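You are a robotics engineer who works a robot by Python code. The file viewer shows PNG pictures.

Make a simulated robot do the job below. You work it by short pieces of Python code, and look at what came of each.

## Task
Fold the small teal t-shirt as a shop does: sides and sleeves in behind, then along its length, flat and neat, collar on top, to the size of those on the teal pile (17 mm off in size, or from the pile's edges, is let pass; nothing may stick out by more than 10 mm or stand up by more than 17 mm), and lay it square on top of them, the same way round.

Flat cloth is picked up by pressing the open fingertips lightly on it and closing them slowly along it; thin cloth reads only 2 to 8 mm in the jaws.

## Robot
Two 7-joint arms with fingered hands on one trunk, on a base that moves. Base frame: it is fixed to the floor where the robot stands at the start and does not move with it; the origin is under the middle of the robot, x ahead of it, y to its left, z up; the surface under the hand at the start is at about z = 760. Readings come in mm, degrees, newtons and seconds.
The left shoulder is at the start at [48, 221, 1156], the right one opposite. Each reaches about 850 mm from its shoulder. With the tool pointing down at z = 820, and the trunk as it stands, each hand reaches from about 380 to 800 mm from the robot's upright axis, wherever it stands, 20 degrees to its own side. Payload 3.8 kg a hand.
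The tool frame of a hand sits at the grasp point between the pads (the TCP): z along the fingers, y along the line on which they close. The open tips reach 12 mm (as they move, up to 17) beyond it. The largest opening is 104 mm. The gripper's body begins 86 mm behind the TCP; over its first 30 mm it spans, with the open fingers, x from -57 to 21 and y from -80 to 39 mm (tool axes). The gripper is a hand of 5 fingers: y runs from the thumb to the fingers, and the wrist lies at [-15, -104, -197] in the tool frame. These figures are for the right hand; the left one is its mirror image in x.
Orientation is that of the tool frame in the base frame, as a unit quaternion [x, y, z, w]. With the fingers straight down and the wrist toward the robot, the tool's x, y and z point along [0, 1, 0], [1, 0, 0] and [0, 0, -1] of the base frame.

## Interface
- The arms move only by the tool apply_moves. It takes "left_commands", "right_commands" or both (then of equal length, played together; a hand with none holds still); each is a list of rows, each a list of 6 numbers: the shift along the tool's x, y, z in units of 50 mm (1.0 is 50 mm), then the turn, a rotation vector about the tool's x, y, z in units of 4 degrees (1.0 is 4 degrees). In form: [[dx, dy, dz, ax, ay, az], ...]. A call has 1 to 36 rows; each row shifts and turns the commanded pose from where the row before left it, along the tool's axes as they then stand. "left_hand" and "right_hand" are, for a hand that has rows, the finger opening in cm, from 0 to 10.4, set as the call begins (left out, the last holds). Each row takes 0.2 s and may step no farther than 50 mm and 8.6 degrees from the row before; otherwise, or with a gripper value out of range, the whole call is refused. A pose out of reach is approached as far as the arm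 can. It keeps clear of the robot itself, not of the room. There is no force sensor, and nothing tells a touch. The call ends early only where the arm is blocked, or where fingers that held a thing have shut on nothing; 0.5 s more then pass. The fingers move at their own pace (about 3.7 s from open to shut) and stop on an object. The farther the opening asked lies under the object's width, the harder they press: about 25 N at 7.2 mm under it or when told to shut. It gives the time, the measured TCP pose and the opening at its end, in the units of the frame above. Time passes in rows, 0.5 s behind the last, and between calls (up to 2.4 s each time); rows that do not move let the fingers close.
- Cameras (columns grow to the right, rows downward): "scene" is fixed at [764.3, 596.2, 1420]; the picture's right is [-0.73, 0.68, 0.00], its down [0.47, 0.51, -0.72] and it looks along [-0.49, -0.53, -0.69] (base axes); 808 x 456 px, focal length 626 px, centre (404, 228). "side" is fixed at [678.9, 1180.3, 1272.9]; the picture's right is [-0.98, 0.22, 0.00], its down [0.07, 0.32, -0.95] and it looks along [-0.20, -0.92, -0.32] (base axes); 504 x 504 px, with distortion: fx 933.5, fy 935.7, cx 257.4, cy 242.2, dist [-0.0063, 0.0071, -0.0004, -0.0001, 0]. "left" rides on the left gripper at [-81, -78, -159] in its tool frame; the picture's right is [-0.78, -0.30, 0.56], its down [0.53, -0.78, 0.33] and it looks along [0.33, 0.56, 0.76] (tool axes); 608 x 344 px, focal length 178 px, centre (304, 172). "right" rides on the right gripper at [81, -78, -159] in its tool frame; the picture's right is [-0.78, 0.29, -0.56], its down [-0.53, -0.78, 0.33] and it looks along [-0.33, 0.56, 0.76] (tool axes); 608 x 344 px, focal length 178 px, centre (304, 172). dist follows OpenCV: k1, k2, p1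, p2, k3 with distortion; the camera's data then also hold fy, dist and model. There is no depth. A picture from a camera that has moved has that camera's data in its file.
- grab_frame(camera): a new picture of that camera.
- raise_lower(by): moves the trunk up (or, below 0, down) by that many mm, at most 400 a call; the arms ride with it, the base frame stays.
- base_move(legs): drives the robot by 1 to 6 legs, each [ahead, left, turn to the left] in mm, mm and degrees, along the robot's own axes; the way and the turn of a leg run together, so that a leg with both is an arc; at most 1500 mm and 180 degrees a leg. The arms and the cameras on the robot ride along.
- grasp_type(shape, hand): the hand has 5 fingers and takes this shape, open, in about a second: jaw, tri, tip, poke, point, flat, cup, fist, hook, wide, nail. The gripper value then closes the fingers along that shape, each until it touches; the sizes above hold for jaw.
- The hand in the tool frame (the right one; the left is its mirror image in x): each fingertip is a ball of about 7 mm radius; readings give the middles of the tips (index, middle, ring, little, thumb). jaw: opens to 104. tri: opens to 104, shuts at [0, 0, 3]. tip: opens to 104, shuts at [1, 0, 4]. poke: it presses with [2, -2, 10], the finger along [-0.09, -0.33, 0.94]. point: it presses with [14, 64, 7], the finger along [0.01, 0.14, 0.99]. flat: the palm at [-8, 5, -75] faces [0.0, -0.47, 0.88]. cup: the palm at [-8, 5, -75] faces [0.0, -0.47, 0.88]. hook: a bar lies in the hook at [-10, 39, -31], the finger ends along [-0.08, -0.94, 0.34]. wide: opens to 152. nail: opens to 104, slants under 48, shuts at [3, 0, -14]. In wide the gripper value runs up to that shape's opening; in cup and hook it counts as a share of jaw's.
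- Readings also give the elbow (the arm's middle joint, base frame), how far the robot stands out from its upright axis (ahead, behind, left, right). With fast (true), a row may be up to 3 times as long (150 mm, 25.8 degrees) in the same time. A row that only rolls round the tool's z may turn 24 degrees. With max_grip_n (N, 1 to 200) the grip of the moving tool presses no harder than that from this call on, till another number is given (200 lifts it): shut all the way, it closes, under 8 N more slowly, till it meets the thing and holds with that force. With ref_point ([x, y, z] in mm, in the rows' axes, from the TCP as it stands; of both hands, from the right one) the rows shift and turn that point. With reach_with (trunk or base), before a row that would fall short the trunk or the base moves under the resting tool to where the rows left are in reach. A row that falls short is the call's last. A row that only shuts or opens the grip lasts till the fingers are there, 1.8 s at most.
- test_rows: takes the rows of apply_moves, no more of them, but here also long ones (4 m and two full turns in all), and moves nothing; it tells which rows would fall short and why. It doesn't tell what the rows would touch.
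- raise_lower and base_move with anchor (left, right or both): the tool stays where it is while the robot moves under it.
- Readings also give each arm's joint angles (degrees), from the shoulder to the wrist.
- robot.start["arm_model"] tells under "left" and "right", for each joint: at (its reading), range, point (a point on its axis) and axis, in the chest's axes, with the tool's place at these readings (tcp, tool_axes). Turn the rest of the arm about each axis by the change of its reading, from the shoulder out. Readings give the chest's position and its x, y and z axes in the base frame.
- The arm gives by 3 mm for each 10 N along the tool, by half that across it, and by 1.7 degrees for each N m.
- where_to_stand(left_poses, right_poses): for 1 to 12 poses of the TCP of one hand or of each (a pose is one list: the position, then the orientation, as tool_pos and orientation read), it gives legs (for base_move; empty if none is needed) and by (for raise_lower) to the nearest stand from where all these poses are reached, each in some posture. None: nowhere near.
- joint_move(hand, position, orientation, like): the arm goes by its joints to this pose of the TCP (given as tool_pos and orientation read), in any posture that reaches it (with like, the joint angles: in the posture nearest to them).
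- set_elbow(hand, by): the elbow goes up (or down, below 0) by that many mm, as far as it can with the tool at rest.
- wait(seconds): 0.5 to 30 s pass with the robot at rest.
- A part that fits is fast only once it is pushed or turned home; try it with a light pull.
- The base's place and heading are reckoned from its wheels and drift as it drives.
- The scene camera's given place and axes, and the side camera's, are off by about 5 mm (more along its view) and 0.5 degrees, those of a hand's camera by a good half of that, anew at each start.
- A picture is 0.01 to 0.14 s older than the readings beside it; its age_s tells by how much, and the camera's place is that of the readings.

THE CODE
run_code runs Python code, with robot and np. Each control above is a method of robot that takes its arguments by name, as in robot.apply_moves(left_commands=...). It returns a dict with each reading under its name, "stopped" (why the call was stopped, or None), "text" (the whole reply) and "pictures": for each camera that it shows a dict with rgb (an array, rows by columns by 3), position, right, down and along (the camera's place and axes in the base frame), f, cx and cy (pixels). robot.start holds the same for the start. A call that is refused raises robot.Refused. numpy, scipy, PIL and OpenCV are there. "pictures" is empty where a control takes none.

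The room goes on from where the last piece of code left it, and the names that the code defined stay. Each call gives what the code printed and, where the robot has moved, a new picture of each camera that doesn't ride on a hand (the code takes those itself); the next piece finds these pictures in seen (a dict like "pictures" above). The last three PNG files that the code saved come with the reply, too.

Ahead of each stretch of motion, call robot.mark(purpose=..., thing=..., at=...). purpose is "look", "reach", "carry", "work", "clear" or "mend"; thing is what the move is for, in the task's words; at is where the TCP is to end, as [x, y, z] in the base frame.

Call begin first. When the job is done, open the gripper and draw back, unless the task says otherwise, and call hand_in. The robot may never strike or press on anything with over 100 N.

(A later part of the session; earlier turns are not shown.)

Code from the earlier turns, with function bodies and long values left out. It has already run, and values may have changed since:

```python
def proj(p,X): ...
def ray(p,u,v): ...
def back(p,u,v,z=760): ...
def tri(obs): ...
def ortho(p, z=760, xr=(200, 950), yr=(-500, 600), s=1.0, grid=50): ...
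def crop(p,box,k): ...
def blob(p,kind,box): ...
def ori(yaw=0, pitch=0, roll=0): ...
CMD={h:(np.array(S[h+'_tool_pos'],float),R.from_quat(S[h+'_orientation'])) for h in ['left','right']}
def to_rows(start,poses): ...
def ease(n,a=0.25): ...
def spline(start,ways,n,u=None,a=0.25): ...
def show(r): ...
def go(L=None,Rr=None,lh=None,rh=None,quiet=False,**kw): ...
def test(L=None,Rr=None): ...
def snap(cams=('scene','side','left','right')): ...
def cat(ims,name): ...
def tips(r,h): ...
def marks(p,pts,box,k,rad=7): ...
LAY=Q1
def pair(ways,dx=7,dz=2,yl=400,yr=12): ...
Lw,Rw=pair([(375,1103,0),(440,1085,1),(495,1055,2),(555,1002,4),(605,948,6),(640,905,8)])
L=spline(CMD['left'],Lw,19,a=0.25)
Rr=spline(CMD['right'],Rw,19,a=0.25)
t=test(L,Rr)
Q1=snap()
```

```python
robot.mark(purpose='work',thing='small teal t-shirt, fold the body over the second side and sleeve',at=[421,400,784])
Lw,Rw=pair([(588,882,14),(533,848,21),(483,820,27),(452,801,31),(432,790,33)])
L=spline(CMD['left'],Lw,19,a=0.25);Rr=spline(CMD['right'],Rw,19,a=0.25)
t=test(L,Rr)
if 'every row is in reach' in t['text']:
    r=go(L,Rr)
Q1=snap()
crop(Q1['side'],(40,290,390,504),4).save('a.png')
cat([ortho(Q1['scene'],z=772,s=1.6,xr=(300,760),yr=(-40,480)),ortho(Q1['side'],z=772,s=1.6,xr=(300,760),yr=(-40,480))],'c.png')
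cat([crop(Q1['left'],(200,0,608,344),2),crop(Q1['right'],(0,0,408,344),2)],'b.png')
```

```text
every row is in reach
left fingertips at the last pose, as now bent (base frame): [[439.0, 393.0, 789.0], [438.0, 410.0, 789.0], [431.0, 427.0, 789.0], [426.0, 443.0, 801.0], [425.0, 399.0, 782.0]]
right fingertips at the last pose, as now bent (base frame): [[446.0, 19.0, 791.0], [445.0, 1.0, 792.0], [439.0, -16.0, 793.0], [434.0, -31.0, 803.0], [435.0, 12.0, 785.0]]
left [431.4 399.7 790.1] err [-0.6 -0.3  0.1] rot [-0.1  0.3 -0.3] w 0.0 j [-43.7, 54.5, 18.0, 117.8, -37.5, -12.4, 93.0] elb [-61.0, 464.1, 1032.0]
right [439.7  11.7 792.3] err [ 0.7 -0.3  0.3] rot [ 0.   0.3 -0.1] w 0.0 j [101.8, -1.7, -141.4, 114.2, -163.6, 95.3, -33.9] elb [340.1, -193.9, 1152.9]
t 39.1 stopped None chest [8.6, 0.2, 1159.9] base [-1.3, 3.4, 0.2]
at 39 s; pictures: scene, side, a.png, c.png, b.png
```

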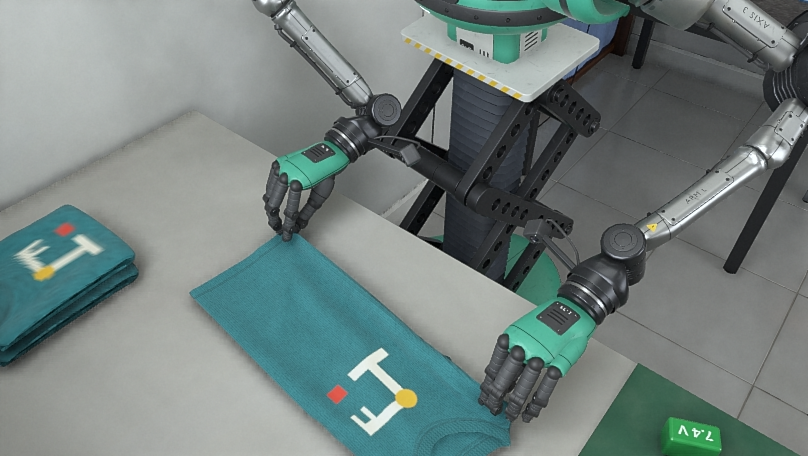

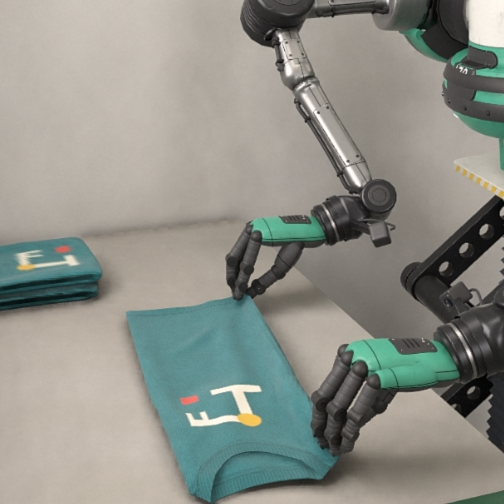

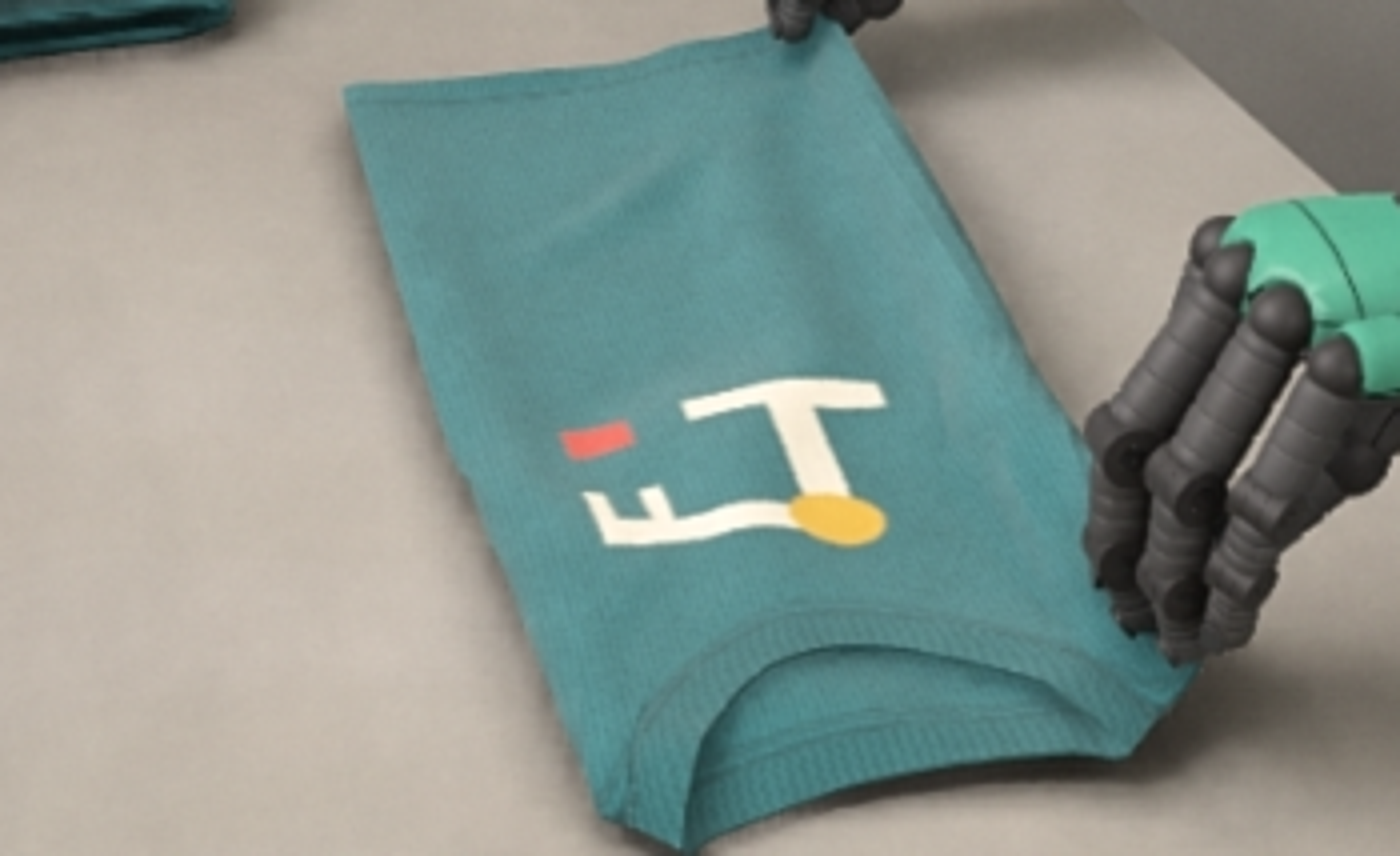

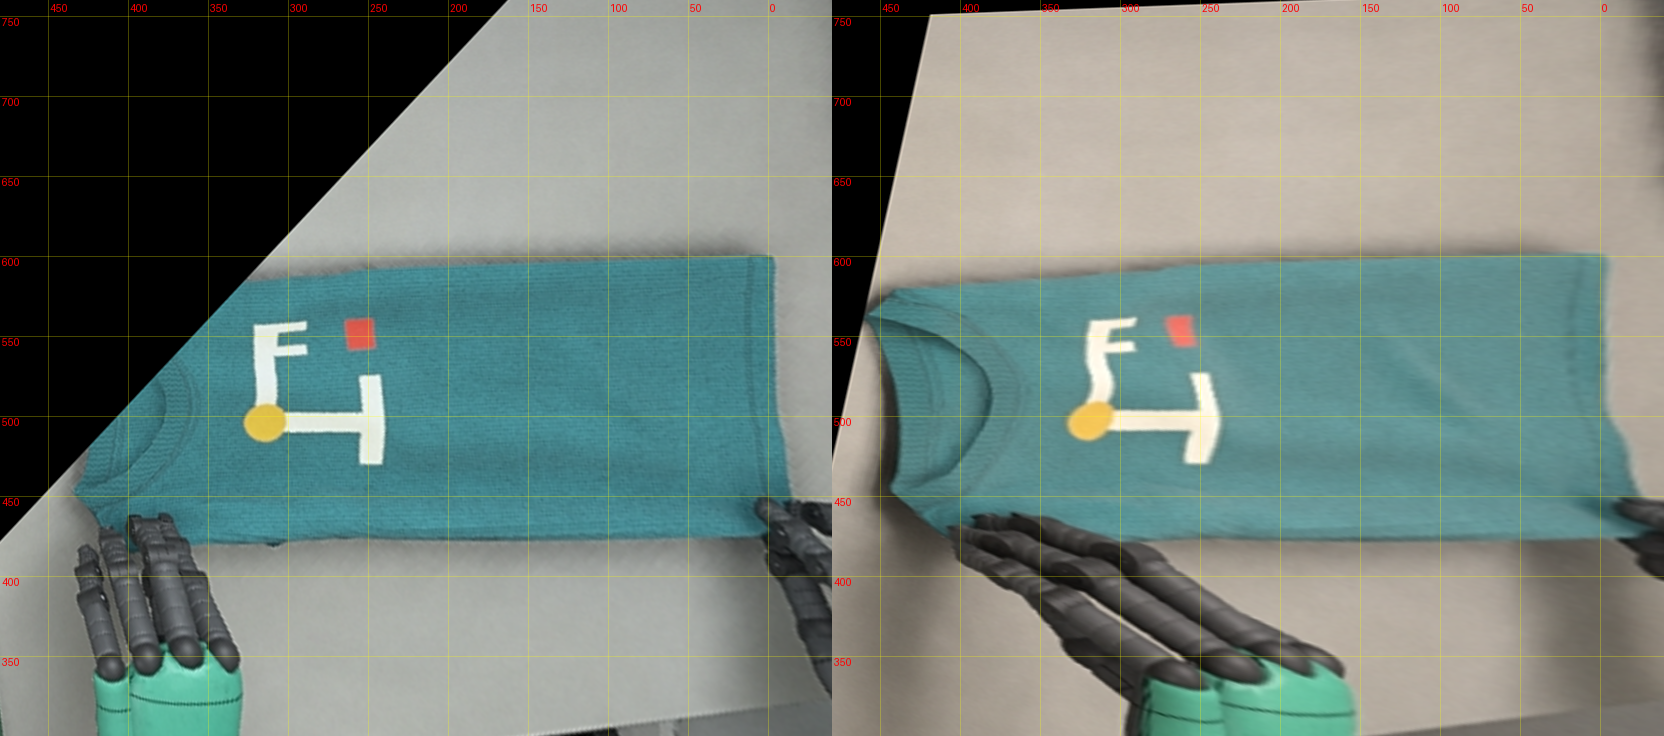

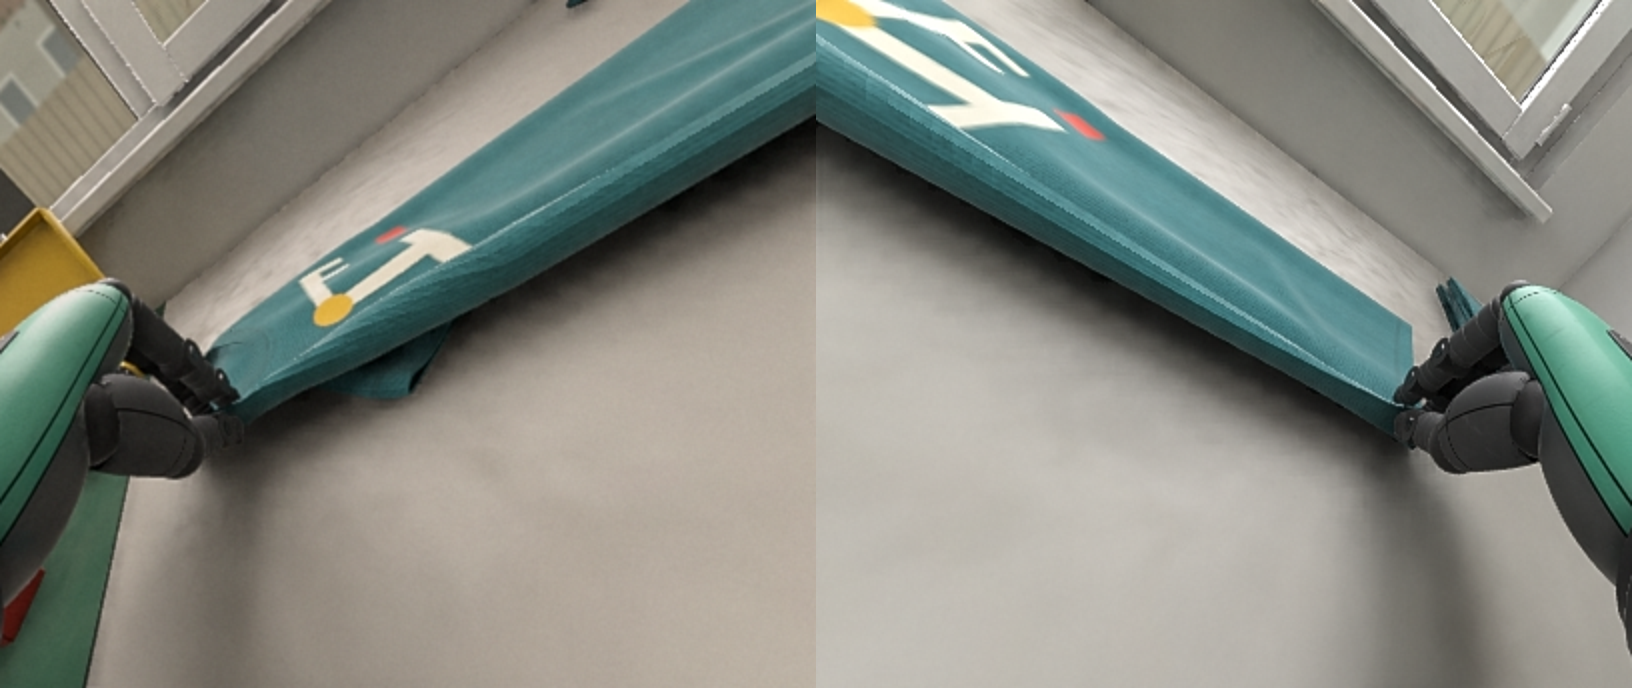

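```python
print(back(Q1['left'],405,196,762))
robot.mark(purpose='mend',thing='small teal t-shirt, reset the second fold at the shoulder',at=[500,387,915])
def keep(L,Rr,D=388.0):
    out=[]
    for (p,q),(a,b) in zip(L,Rr):
        p=np.array(p,float); p[1]=a[1]+np.sqrt(D*D-(p[0]-a[0])**2-(p[2]-a[2])**2); out.append((p,q))
    return out
Lw=[(np.array([478,397,842.]),ori(1,28)),(np.array([515,391,890.]),ori(2,22)),(np.array([500,387,915.]),ori(3,20))]
Rw=[(np.array([465,11,812.]),ori(1,31)),(np.array([490,9,832.]),ori(2,28)),(np.array([490,7,836.]),ori(3,28))]
u=[0,70,130,165]
Rr=spline(CMD['right'],Rw,12,u=u,a=0.3);L=keep(spline(CMD['left'],Lw,12,u=u,a=0.3),Rr)
t=test(L,Rr)
if 'every row is in reach' in t['text']:
    r=go(L,Rr)
Q1=snap()
crop(Q1['side'],(40,290,390,504),4).save('a.png')
cat([ortho(Q1['scene'],z=765,s=1.6,xr=(300,760),yr=(-40,480)),ortho(Q1['side'],z=765,s=1.6,xr=(300,760),yr=(-40,480))],'c.png')
cat([crop(Q1['left'],(200,0,608,344),2),crop(Q1['right'],(0,0,408,344),2)],'b.png')
```

```text
[407.1369334  314.56818208 762.        ]
every row is in reach
left fingertips at the last pose, as now bent (base frame): [[506.0, 380.0, 913.0], [505.0, 397.0, 912.0], [498.0, 413.0, 914.0], [494.0, 429.0, 927.0], [492.0, 385.0, 908.0]]
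right fingertips at the last pose, as now bent (base frame): [[498.0, 14.0, 835.0], [496.0, -4.0, 835.0], [492.0, -21.0, 837.0], [488.0, -37.0, 848.0], [485.0, 6.0, 830.0]]
left [500.1 386.3 914.9] err [ 0.1 -0.4 -0.1] rot [-0.1 -0.1 -0.1] w 0.0 j [-49.1, 79.4, 42.8, 123.7, 33.4, -36.4, 54.6] elb [31.1, 511.8, 1118.9]
right [490.6   7.1 836.4] err [0.6 0.1 0.4] rot [ 0.3 -0.1  0.1] w 0.0 j [107.7, 11.1, -134.6, 115.5, -164.5, 81.0, -46.6] elb [337.1, -256.0, 1187.2]
t 42.1 stopped None chest [8.3, 0.0, 1161.1] base [-1.3, 3.4, 0.2]
at 42 s; pictures: scene, side, a.png, c.png, b.png
```

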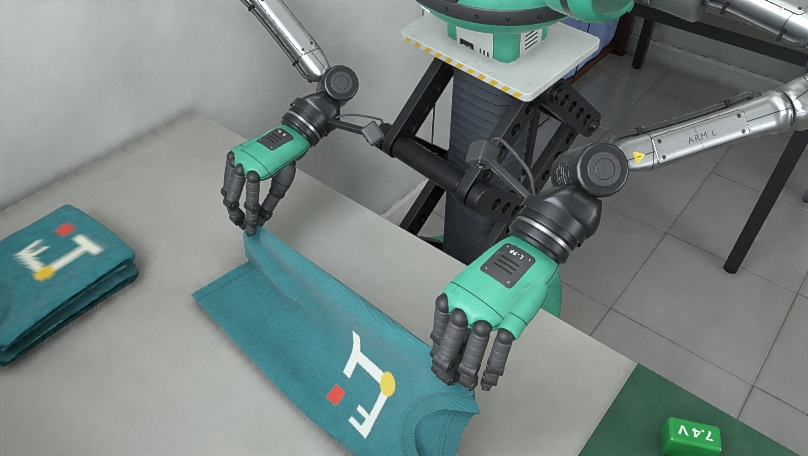

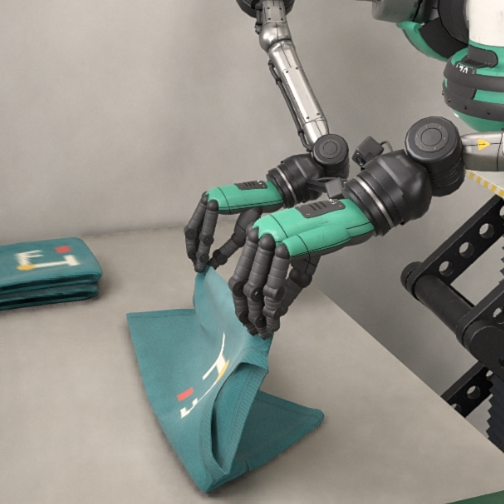

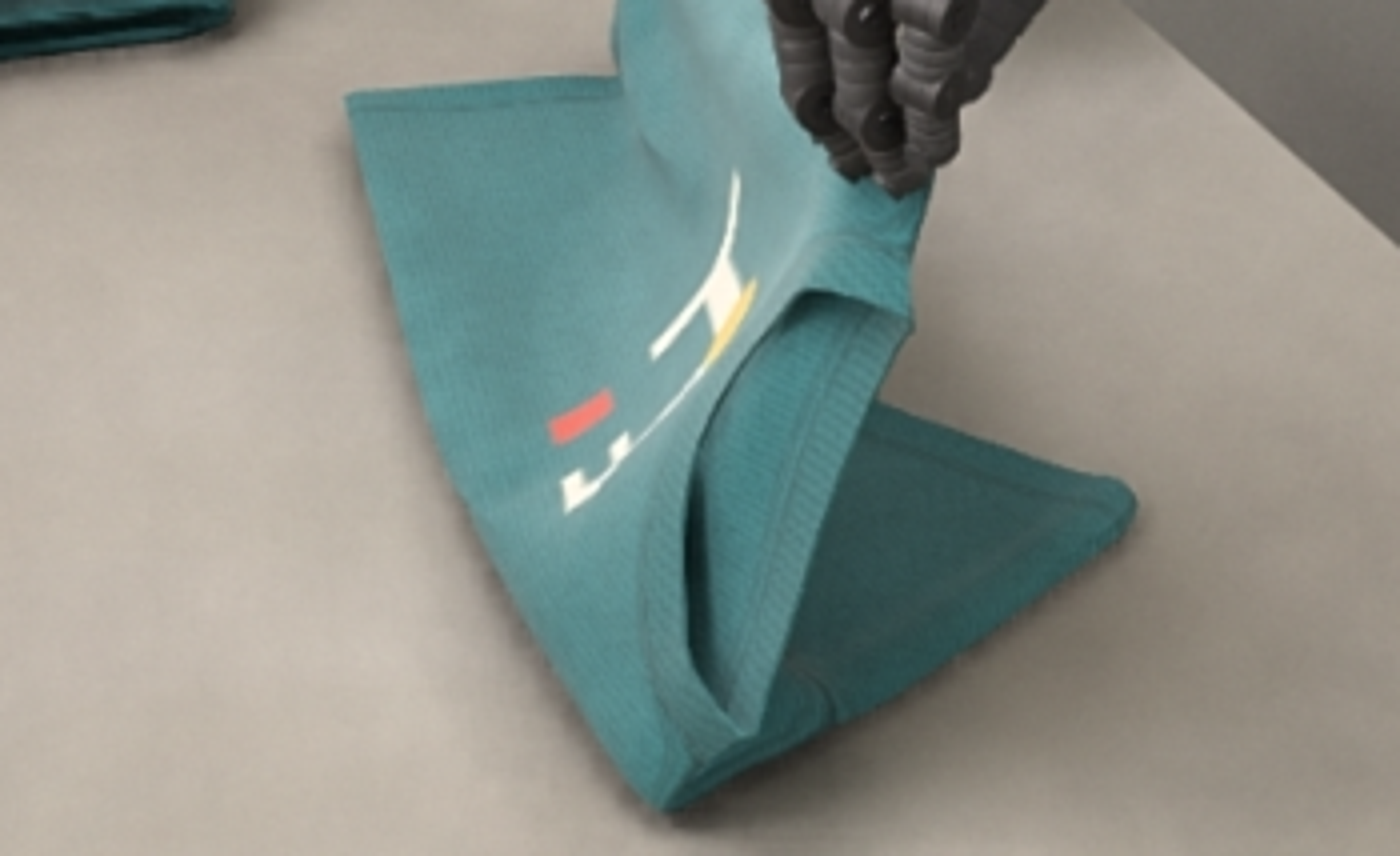

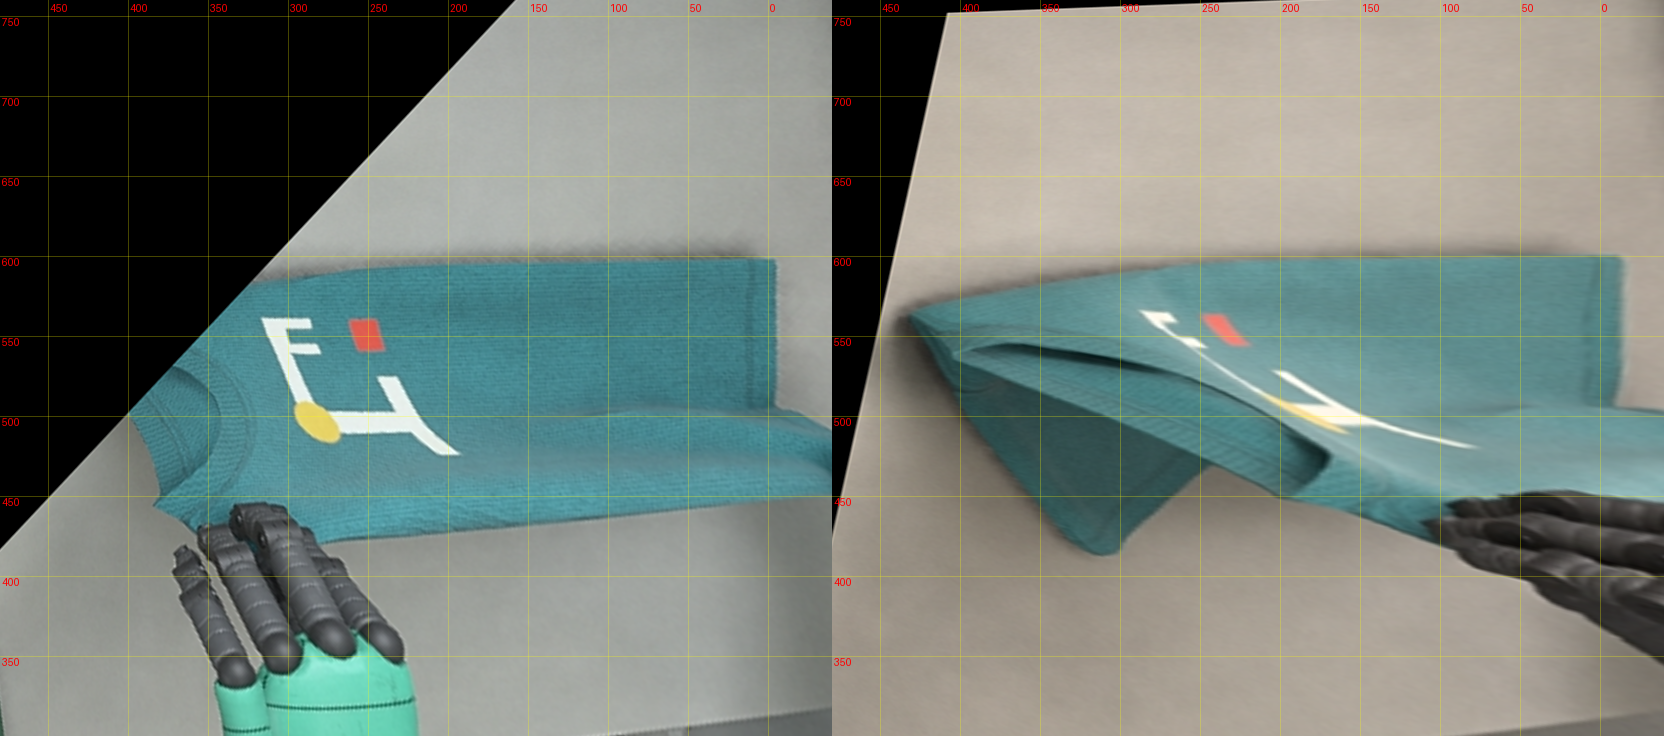

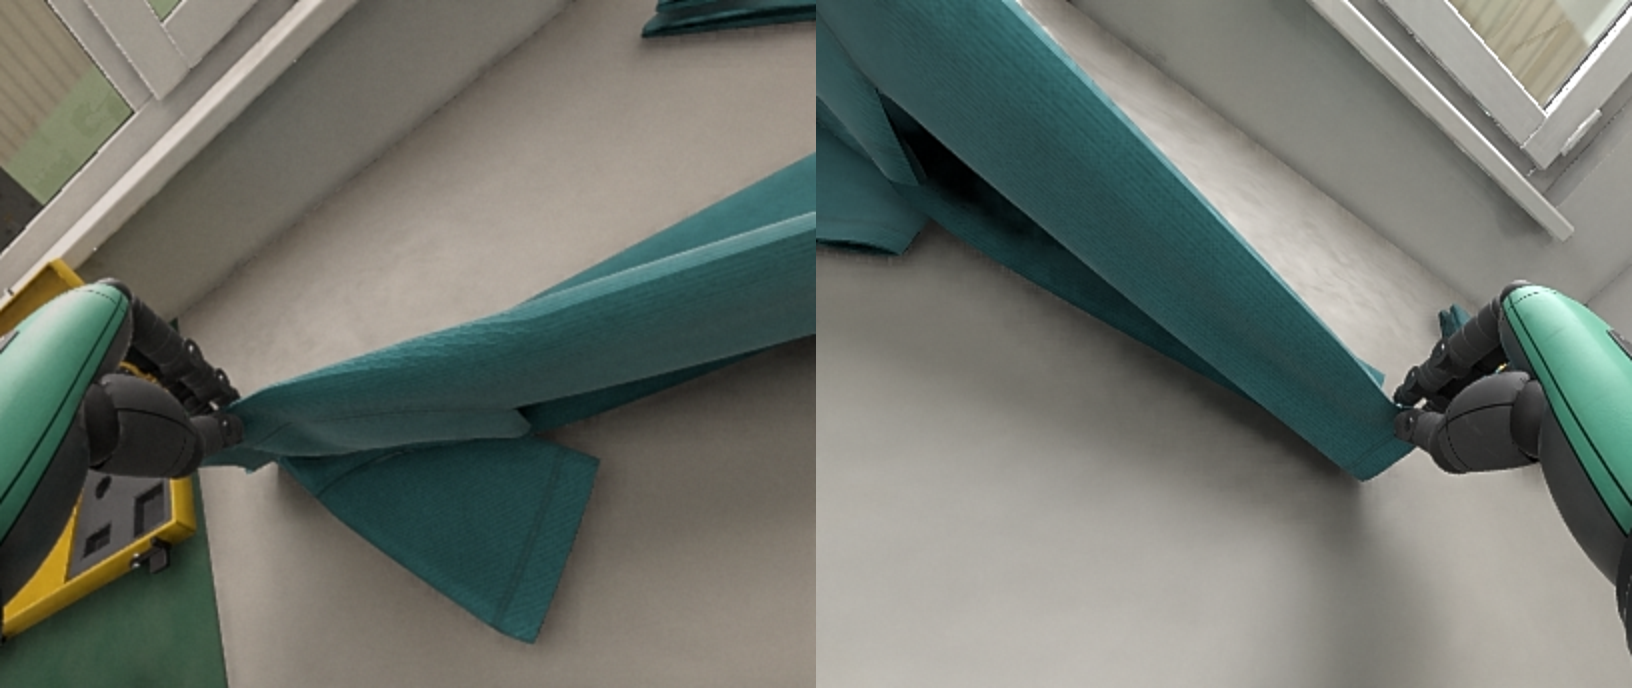

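```python
robot.mark(purpose='mend',thing='small teal t-shirt, straighten the second fold',at=[486,389,916])
Lw=[(np.array([486,389,916.]),ori(5,20))]
Rw=[(np.array([522,3,912.]),ori(5,20))]
Rr=spline(CMD['right'],Rw,7,a=0.35);L=keep(spline(CMD['left'],Lw,7,a=0.35),Rr)
t=test(L,Rr)
if 'every row is in reach' in t['text']:
    r=go(L,Rr)
Q1=snap()
crop(Q1['side'],(40,290,390,504),4).save('a.png')
cat([ortho(Q1['scene'],z=765,s=1.6,xr=(300,760),yr=(-40,480)),ortho(Q1['side'],z=765,s=1.6,xr=(300,760),yr=(-40,480))],'c.png')
cat([crop(Q1['left'],(200,0,608,344),2),crop(Q1['right'],(0,0,408,344),2)],'b.png')
```

```text
every row is in reach
left fingertips at the last pose, as now bent (base frame): [[493.0, 383.0, 914.0], [490.0, 399.0, 913.0], [483.0, 416.0, 915.0], [479.0, 432.0, 928.0], [478.0, 387.0, 909.0]]
right fingertips at the last pose, as now bent (base frame): [[529.0, 10.0, 910.0], [528.0, -8.0, 911.0], [525.0, -25.0, 913.0], [523.0, -40.0, 925.0], [516.0, 2.0, 906.0]]
left [486.1 389.6 916.3] err [0.1 0.3 0.3] rot [-0.2 -0.1 -0.3] w 0.0 j [-44.8, 74.3, 40.2, 126.6, 33.1, -40.1, 51.9] elb [13.0, 507.1, 1101.1]
right [522.5   3.3 913. ] err [0.5 0.3 1. ] rot [ 0.1 -0.1 -0.1] w 0.0 j [118.3, 20.5, -125.8, 116.4, -147.9, 67.3, -64.0] elb [318.0, -301.0, 1239.1]
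t 44.2 stopped None chest [8.5, 0.0, 1160.7] base [-1.3, 3.4, 0.2]
at 44 s; pictures: scene, side, a.png, c.png, b.png
```

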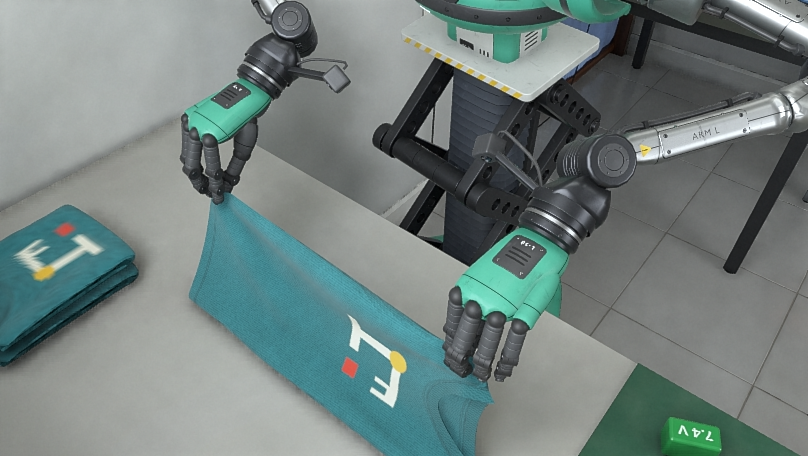

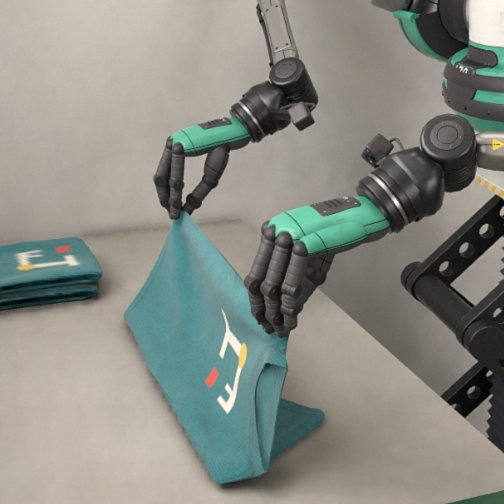

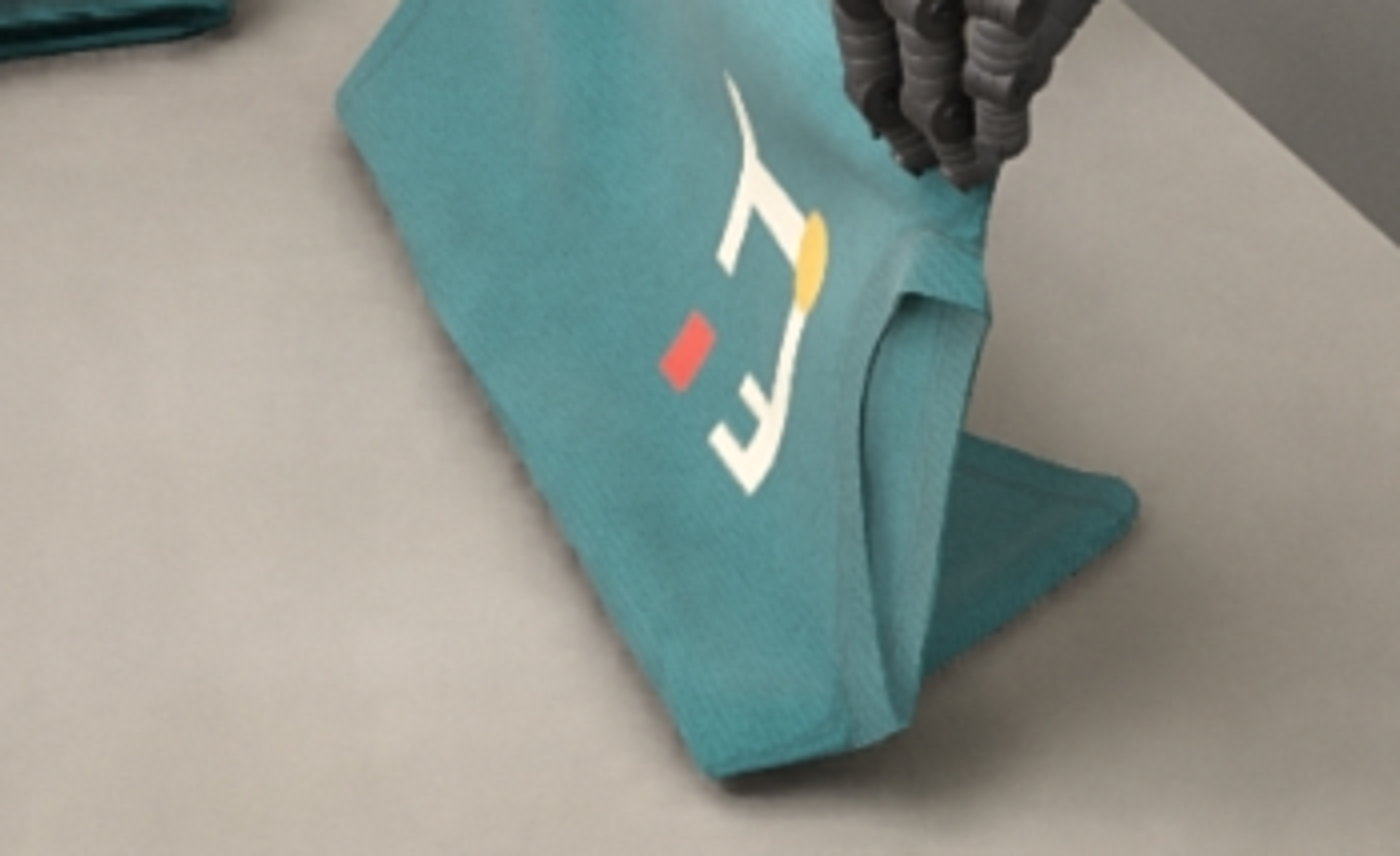

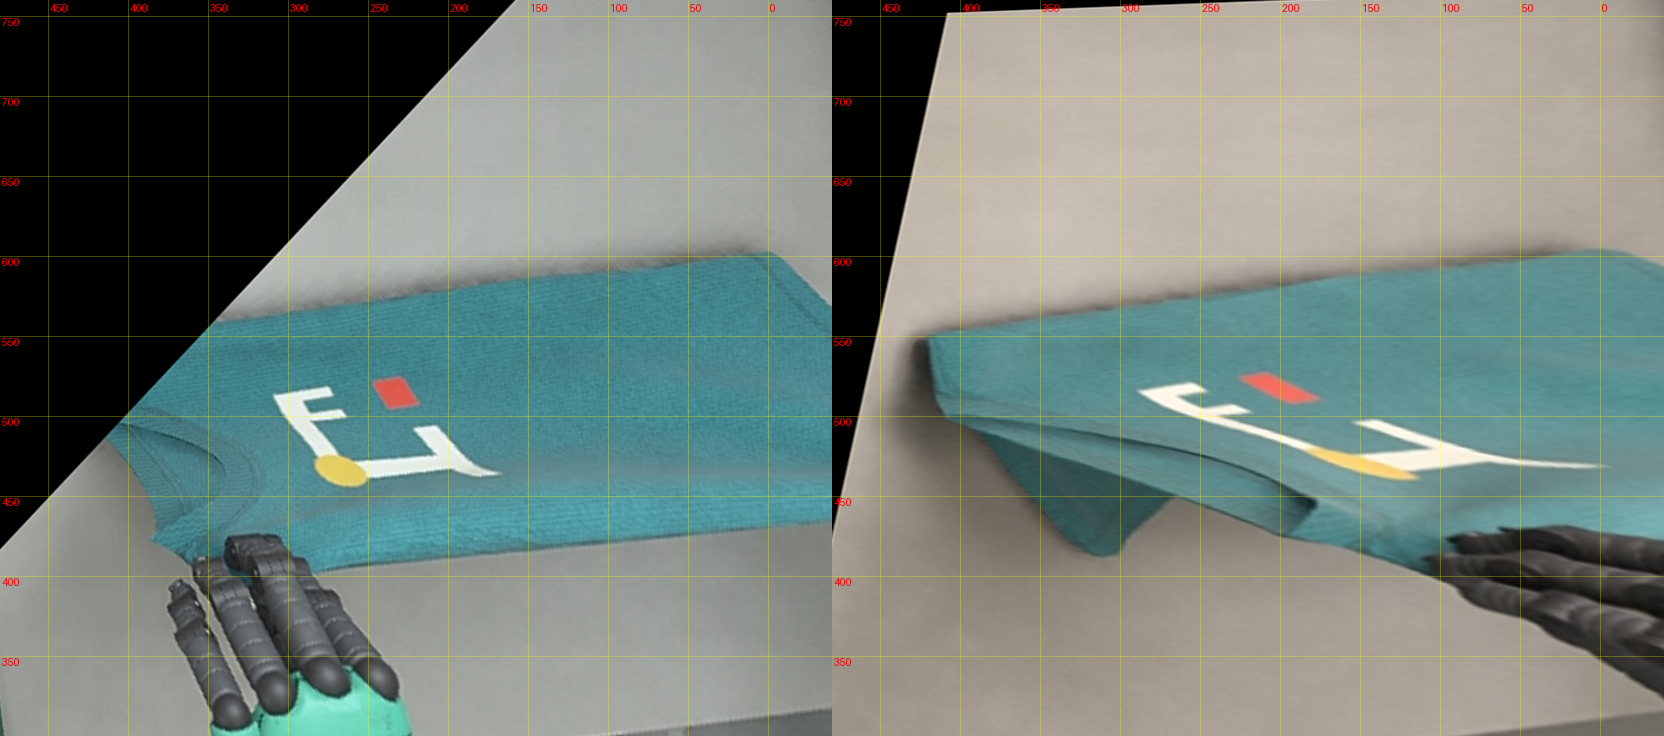

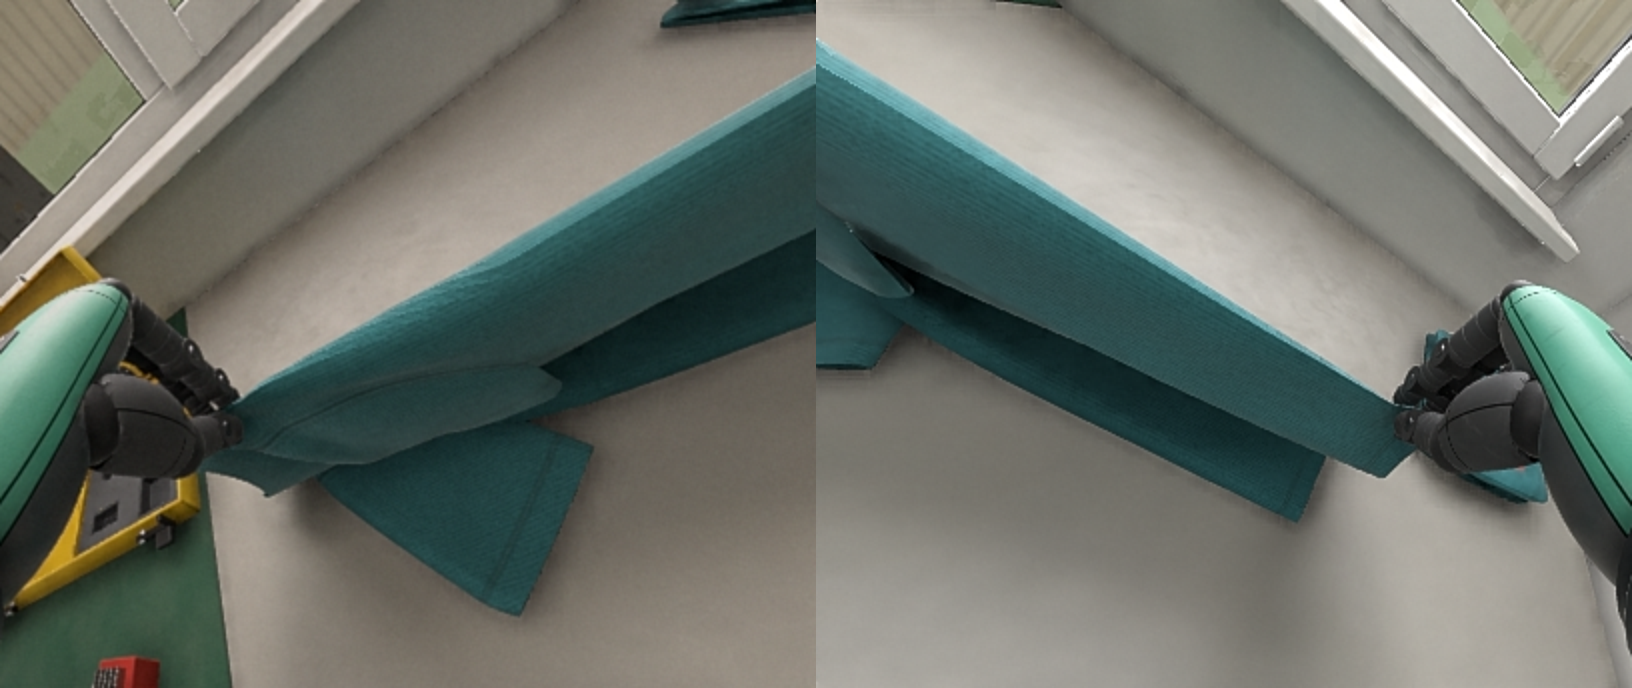

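```python
robot.mark(purpose='work',thing='small teal t-shirt, lay the body down over the folded sides',at=[391,387,787])
Lw=[(np.array([476,388,880.]),ori(6,23)),(np.array([450,388,849.]),ori(6,26)),(np.array([421,387,819.]),ori(6,29)),(np.array([404,387,802.]),ori(6,31)),(np.array([391,387,788.]),ori(6,32))]
Rw=[(np.array([522,2,878.]),ori(6,23)),(np.array([504,2,848.]),ori(6,26)),(np.array([474,2,819.]),ori(6,29)),(np.array([452,2,802.]),ori(6,31)),(np.array([434,2,790.]),ori(6,32))]
u=[0,36,74,116,143,165]
Rr=spline(CMD['right'],Rw,16,u=u,a=0.25);L=keep(spline(CMD['left'],Lw,16,u=u,a=0.25),Rr)
t=test(L,Rr)
if 'every row is in reach' in t['text']:
    r=go(L,Rr)
Q1=snap()
crop(Q1['side'],(40,290,390,504),4).save('a.png')
cat([ortho(Q1['scene'],z=772,s=1.6,xr=(300,760),yr=(-40,480)),ortho(Q1['side'],z=772,s=1.6,xr=(300,760),yr=(-40,480))],'c.png')
cat([crop(Q1['left'],(200,0,608,344),2),crop(Q1['right'],(0,0,408,344),2)],'b.png')
```

```text
right hand would fall short: row 14 (row 14: joint 3, 5 at its end (1 is at the shoulder); short by 11.0 mm and 1.0 degrees; another posture of the arm reaches the last pose; with reach_with the robot looks for a place from which the rows are in reach)
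left fingertips at the last pose, as now bent (base frame): [[398.0, 381.0, 787.0], [395.0, 398.0, 787.0], [387.0, 414.0, 787.0], [381.0, 429.0, 799.0], [384.0, 385.0, 780.0]]
right fingertips at the last pose, as now bent (base frame): [[442.0, 10.0, 790.0], [441.0, -9.0, 790.0], [438.0, -26.0, 791.0], [434.0, -42.0, 801.0], [430.0, 1.0, 783.0]]
at 44 s; pictures: scene, side, a.png, c.png, b.png
```

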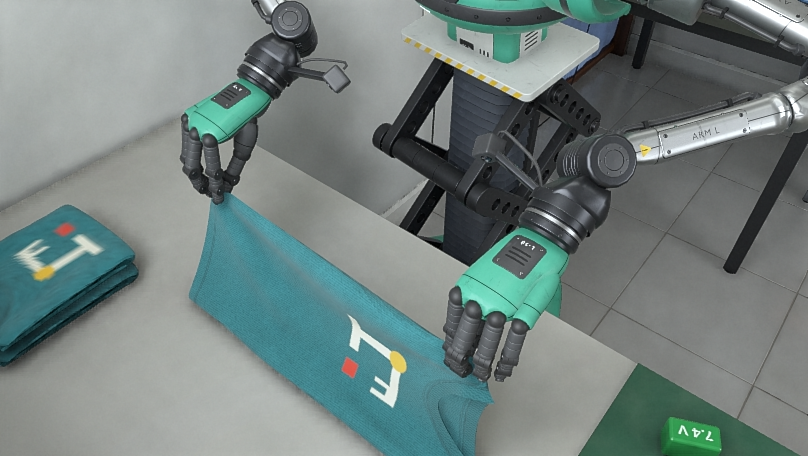

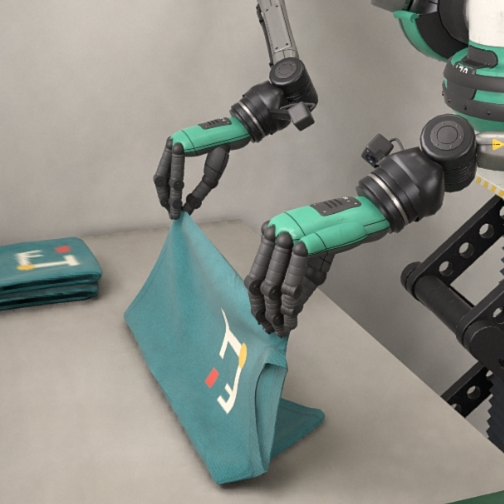

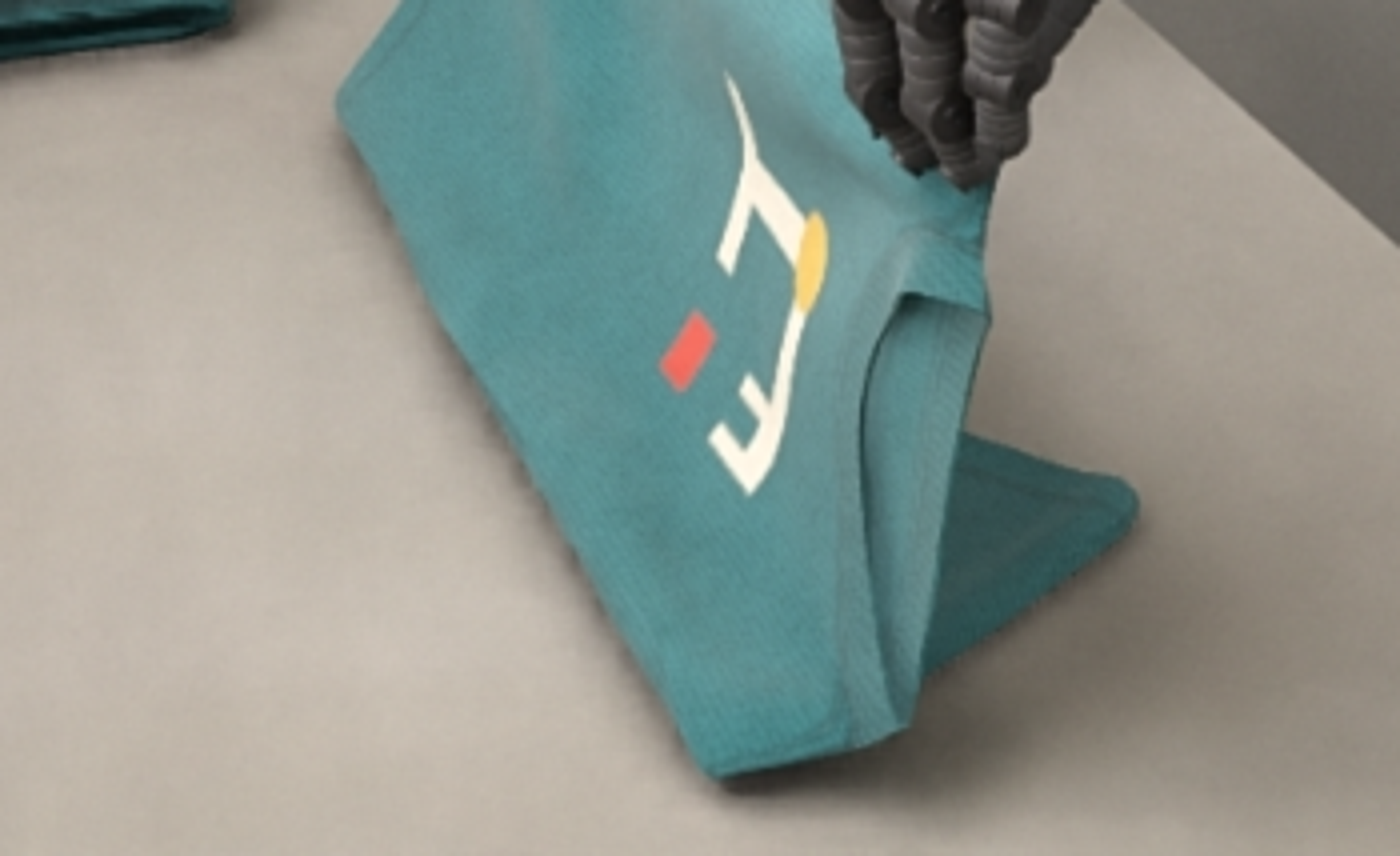

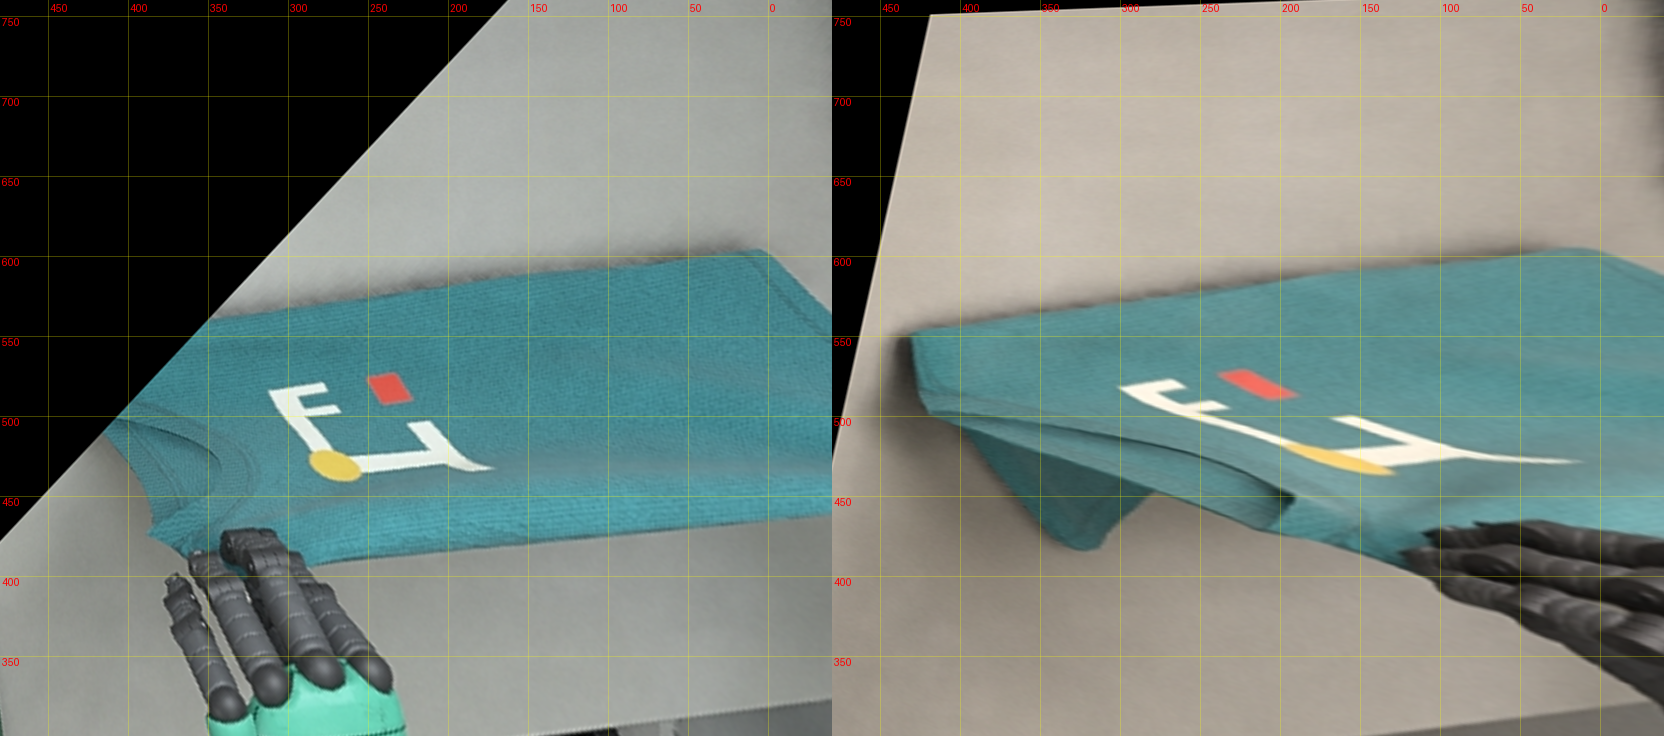

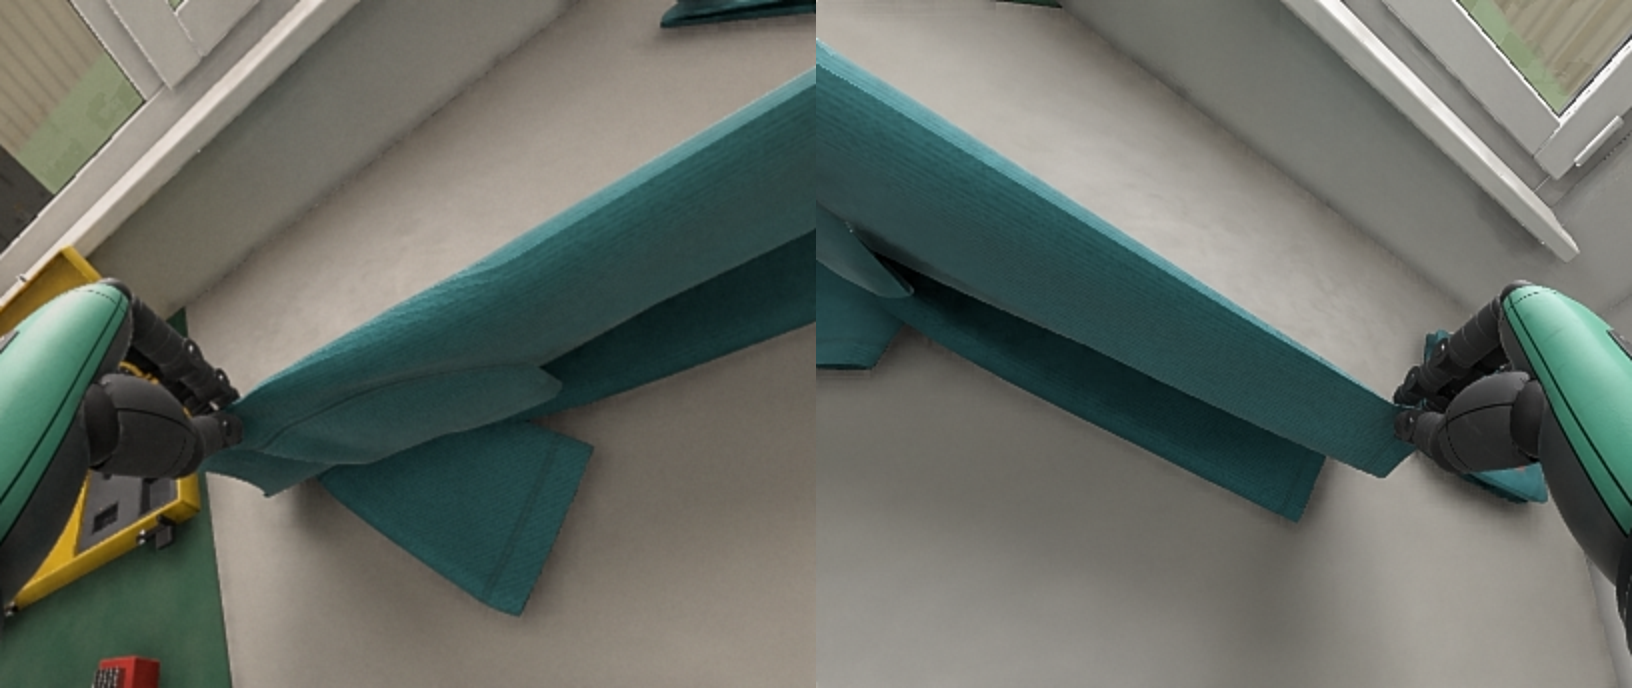

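```python
Rw=[(np.array([522,2,878.]),ori(5,20)),(np.array([504,2,848.]),ori(4,21)),(np.array([474,2,819.]),ori(3,22)),(np.array([452,2,801.]),ori(2,23)),(np.array([433,2,788.]),ori(1,24))]
Rr=spline(CMD['right'],Rw,16,u=u,a=0.25);L=keep(spline(CMD['left'],Lw,16,u=u,a=0.25),Rr)
t=test(L,Rr)
if 'every row is in reach' in t['text']:
    r=go(L,Rr)
    Q1=snap()
    crop(Q1['side'],(40,290,390,504),4).save('a.png')
    cat([ortho(Q1['scene'],z=772,s=1.6,xr=(300,760),yr=(-40,480)),ortho(Q1['side'],z=772,s=1.6,xr=(300,760),yr=(-40,480))],'c.png')
    cat([crop(Q1['left'],(200,0,608,344),2),crop(Q1['right'],(0,0,408,344),2)],'b.png')
```

```text
every row is in reach
left fingertips at the last pose, as now bent (base frame): [[398.0, 381.0, 787.0], [395.0, 398.0, 787.0], [387.0, 414.0, 787.0], [380.0, 430.0, 799.0], [384.0, 386.0, 780.0]]
right fingertips at the last pose, as now bent (base frame): [[441.0, 9.0, 787.0], [439.0, -9.0, 787.0], [434.0, -26.0, 789.0], [430.0, -41.0, 800.0], [428.0, 2.0, 782.0]]
left [390.7 387.7 788.6] err [-0.3 -0.   0.6] rot [0. 0. 0.] w 0.0 j [-45.4, 36.7, 20.3, 125.9, -16.7, -15.3, 59.7] elb [-117.0, 404.0, 995.7]
right [433.1   1.8 788.6] err [ 0.1 -0.2  0.6] rot [ 0.  -0.  -0.3] w 0.0 j [101.3, 7.7, -136.5, 117.8, -163.6, 88.0, -42.1] elb [340.8, -240.1, 1152.9]
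t 47.9 stopped None chest [8.4, 0.1, 1160.4] base [-1.3, 3.4, 0.2]
at 48 s; pictures: scene, side, a.png, c.png, b.png
```

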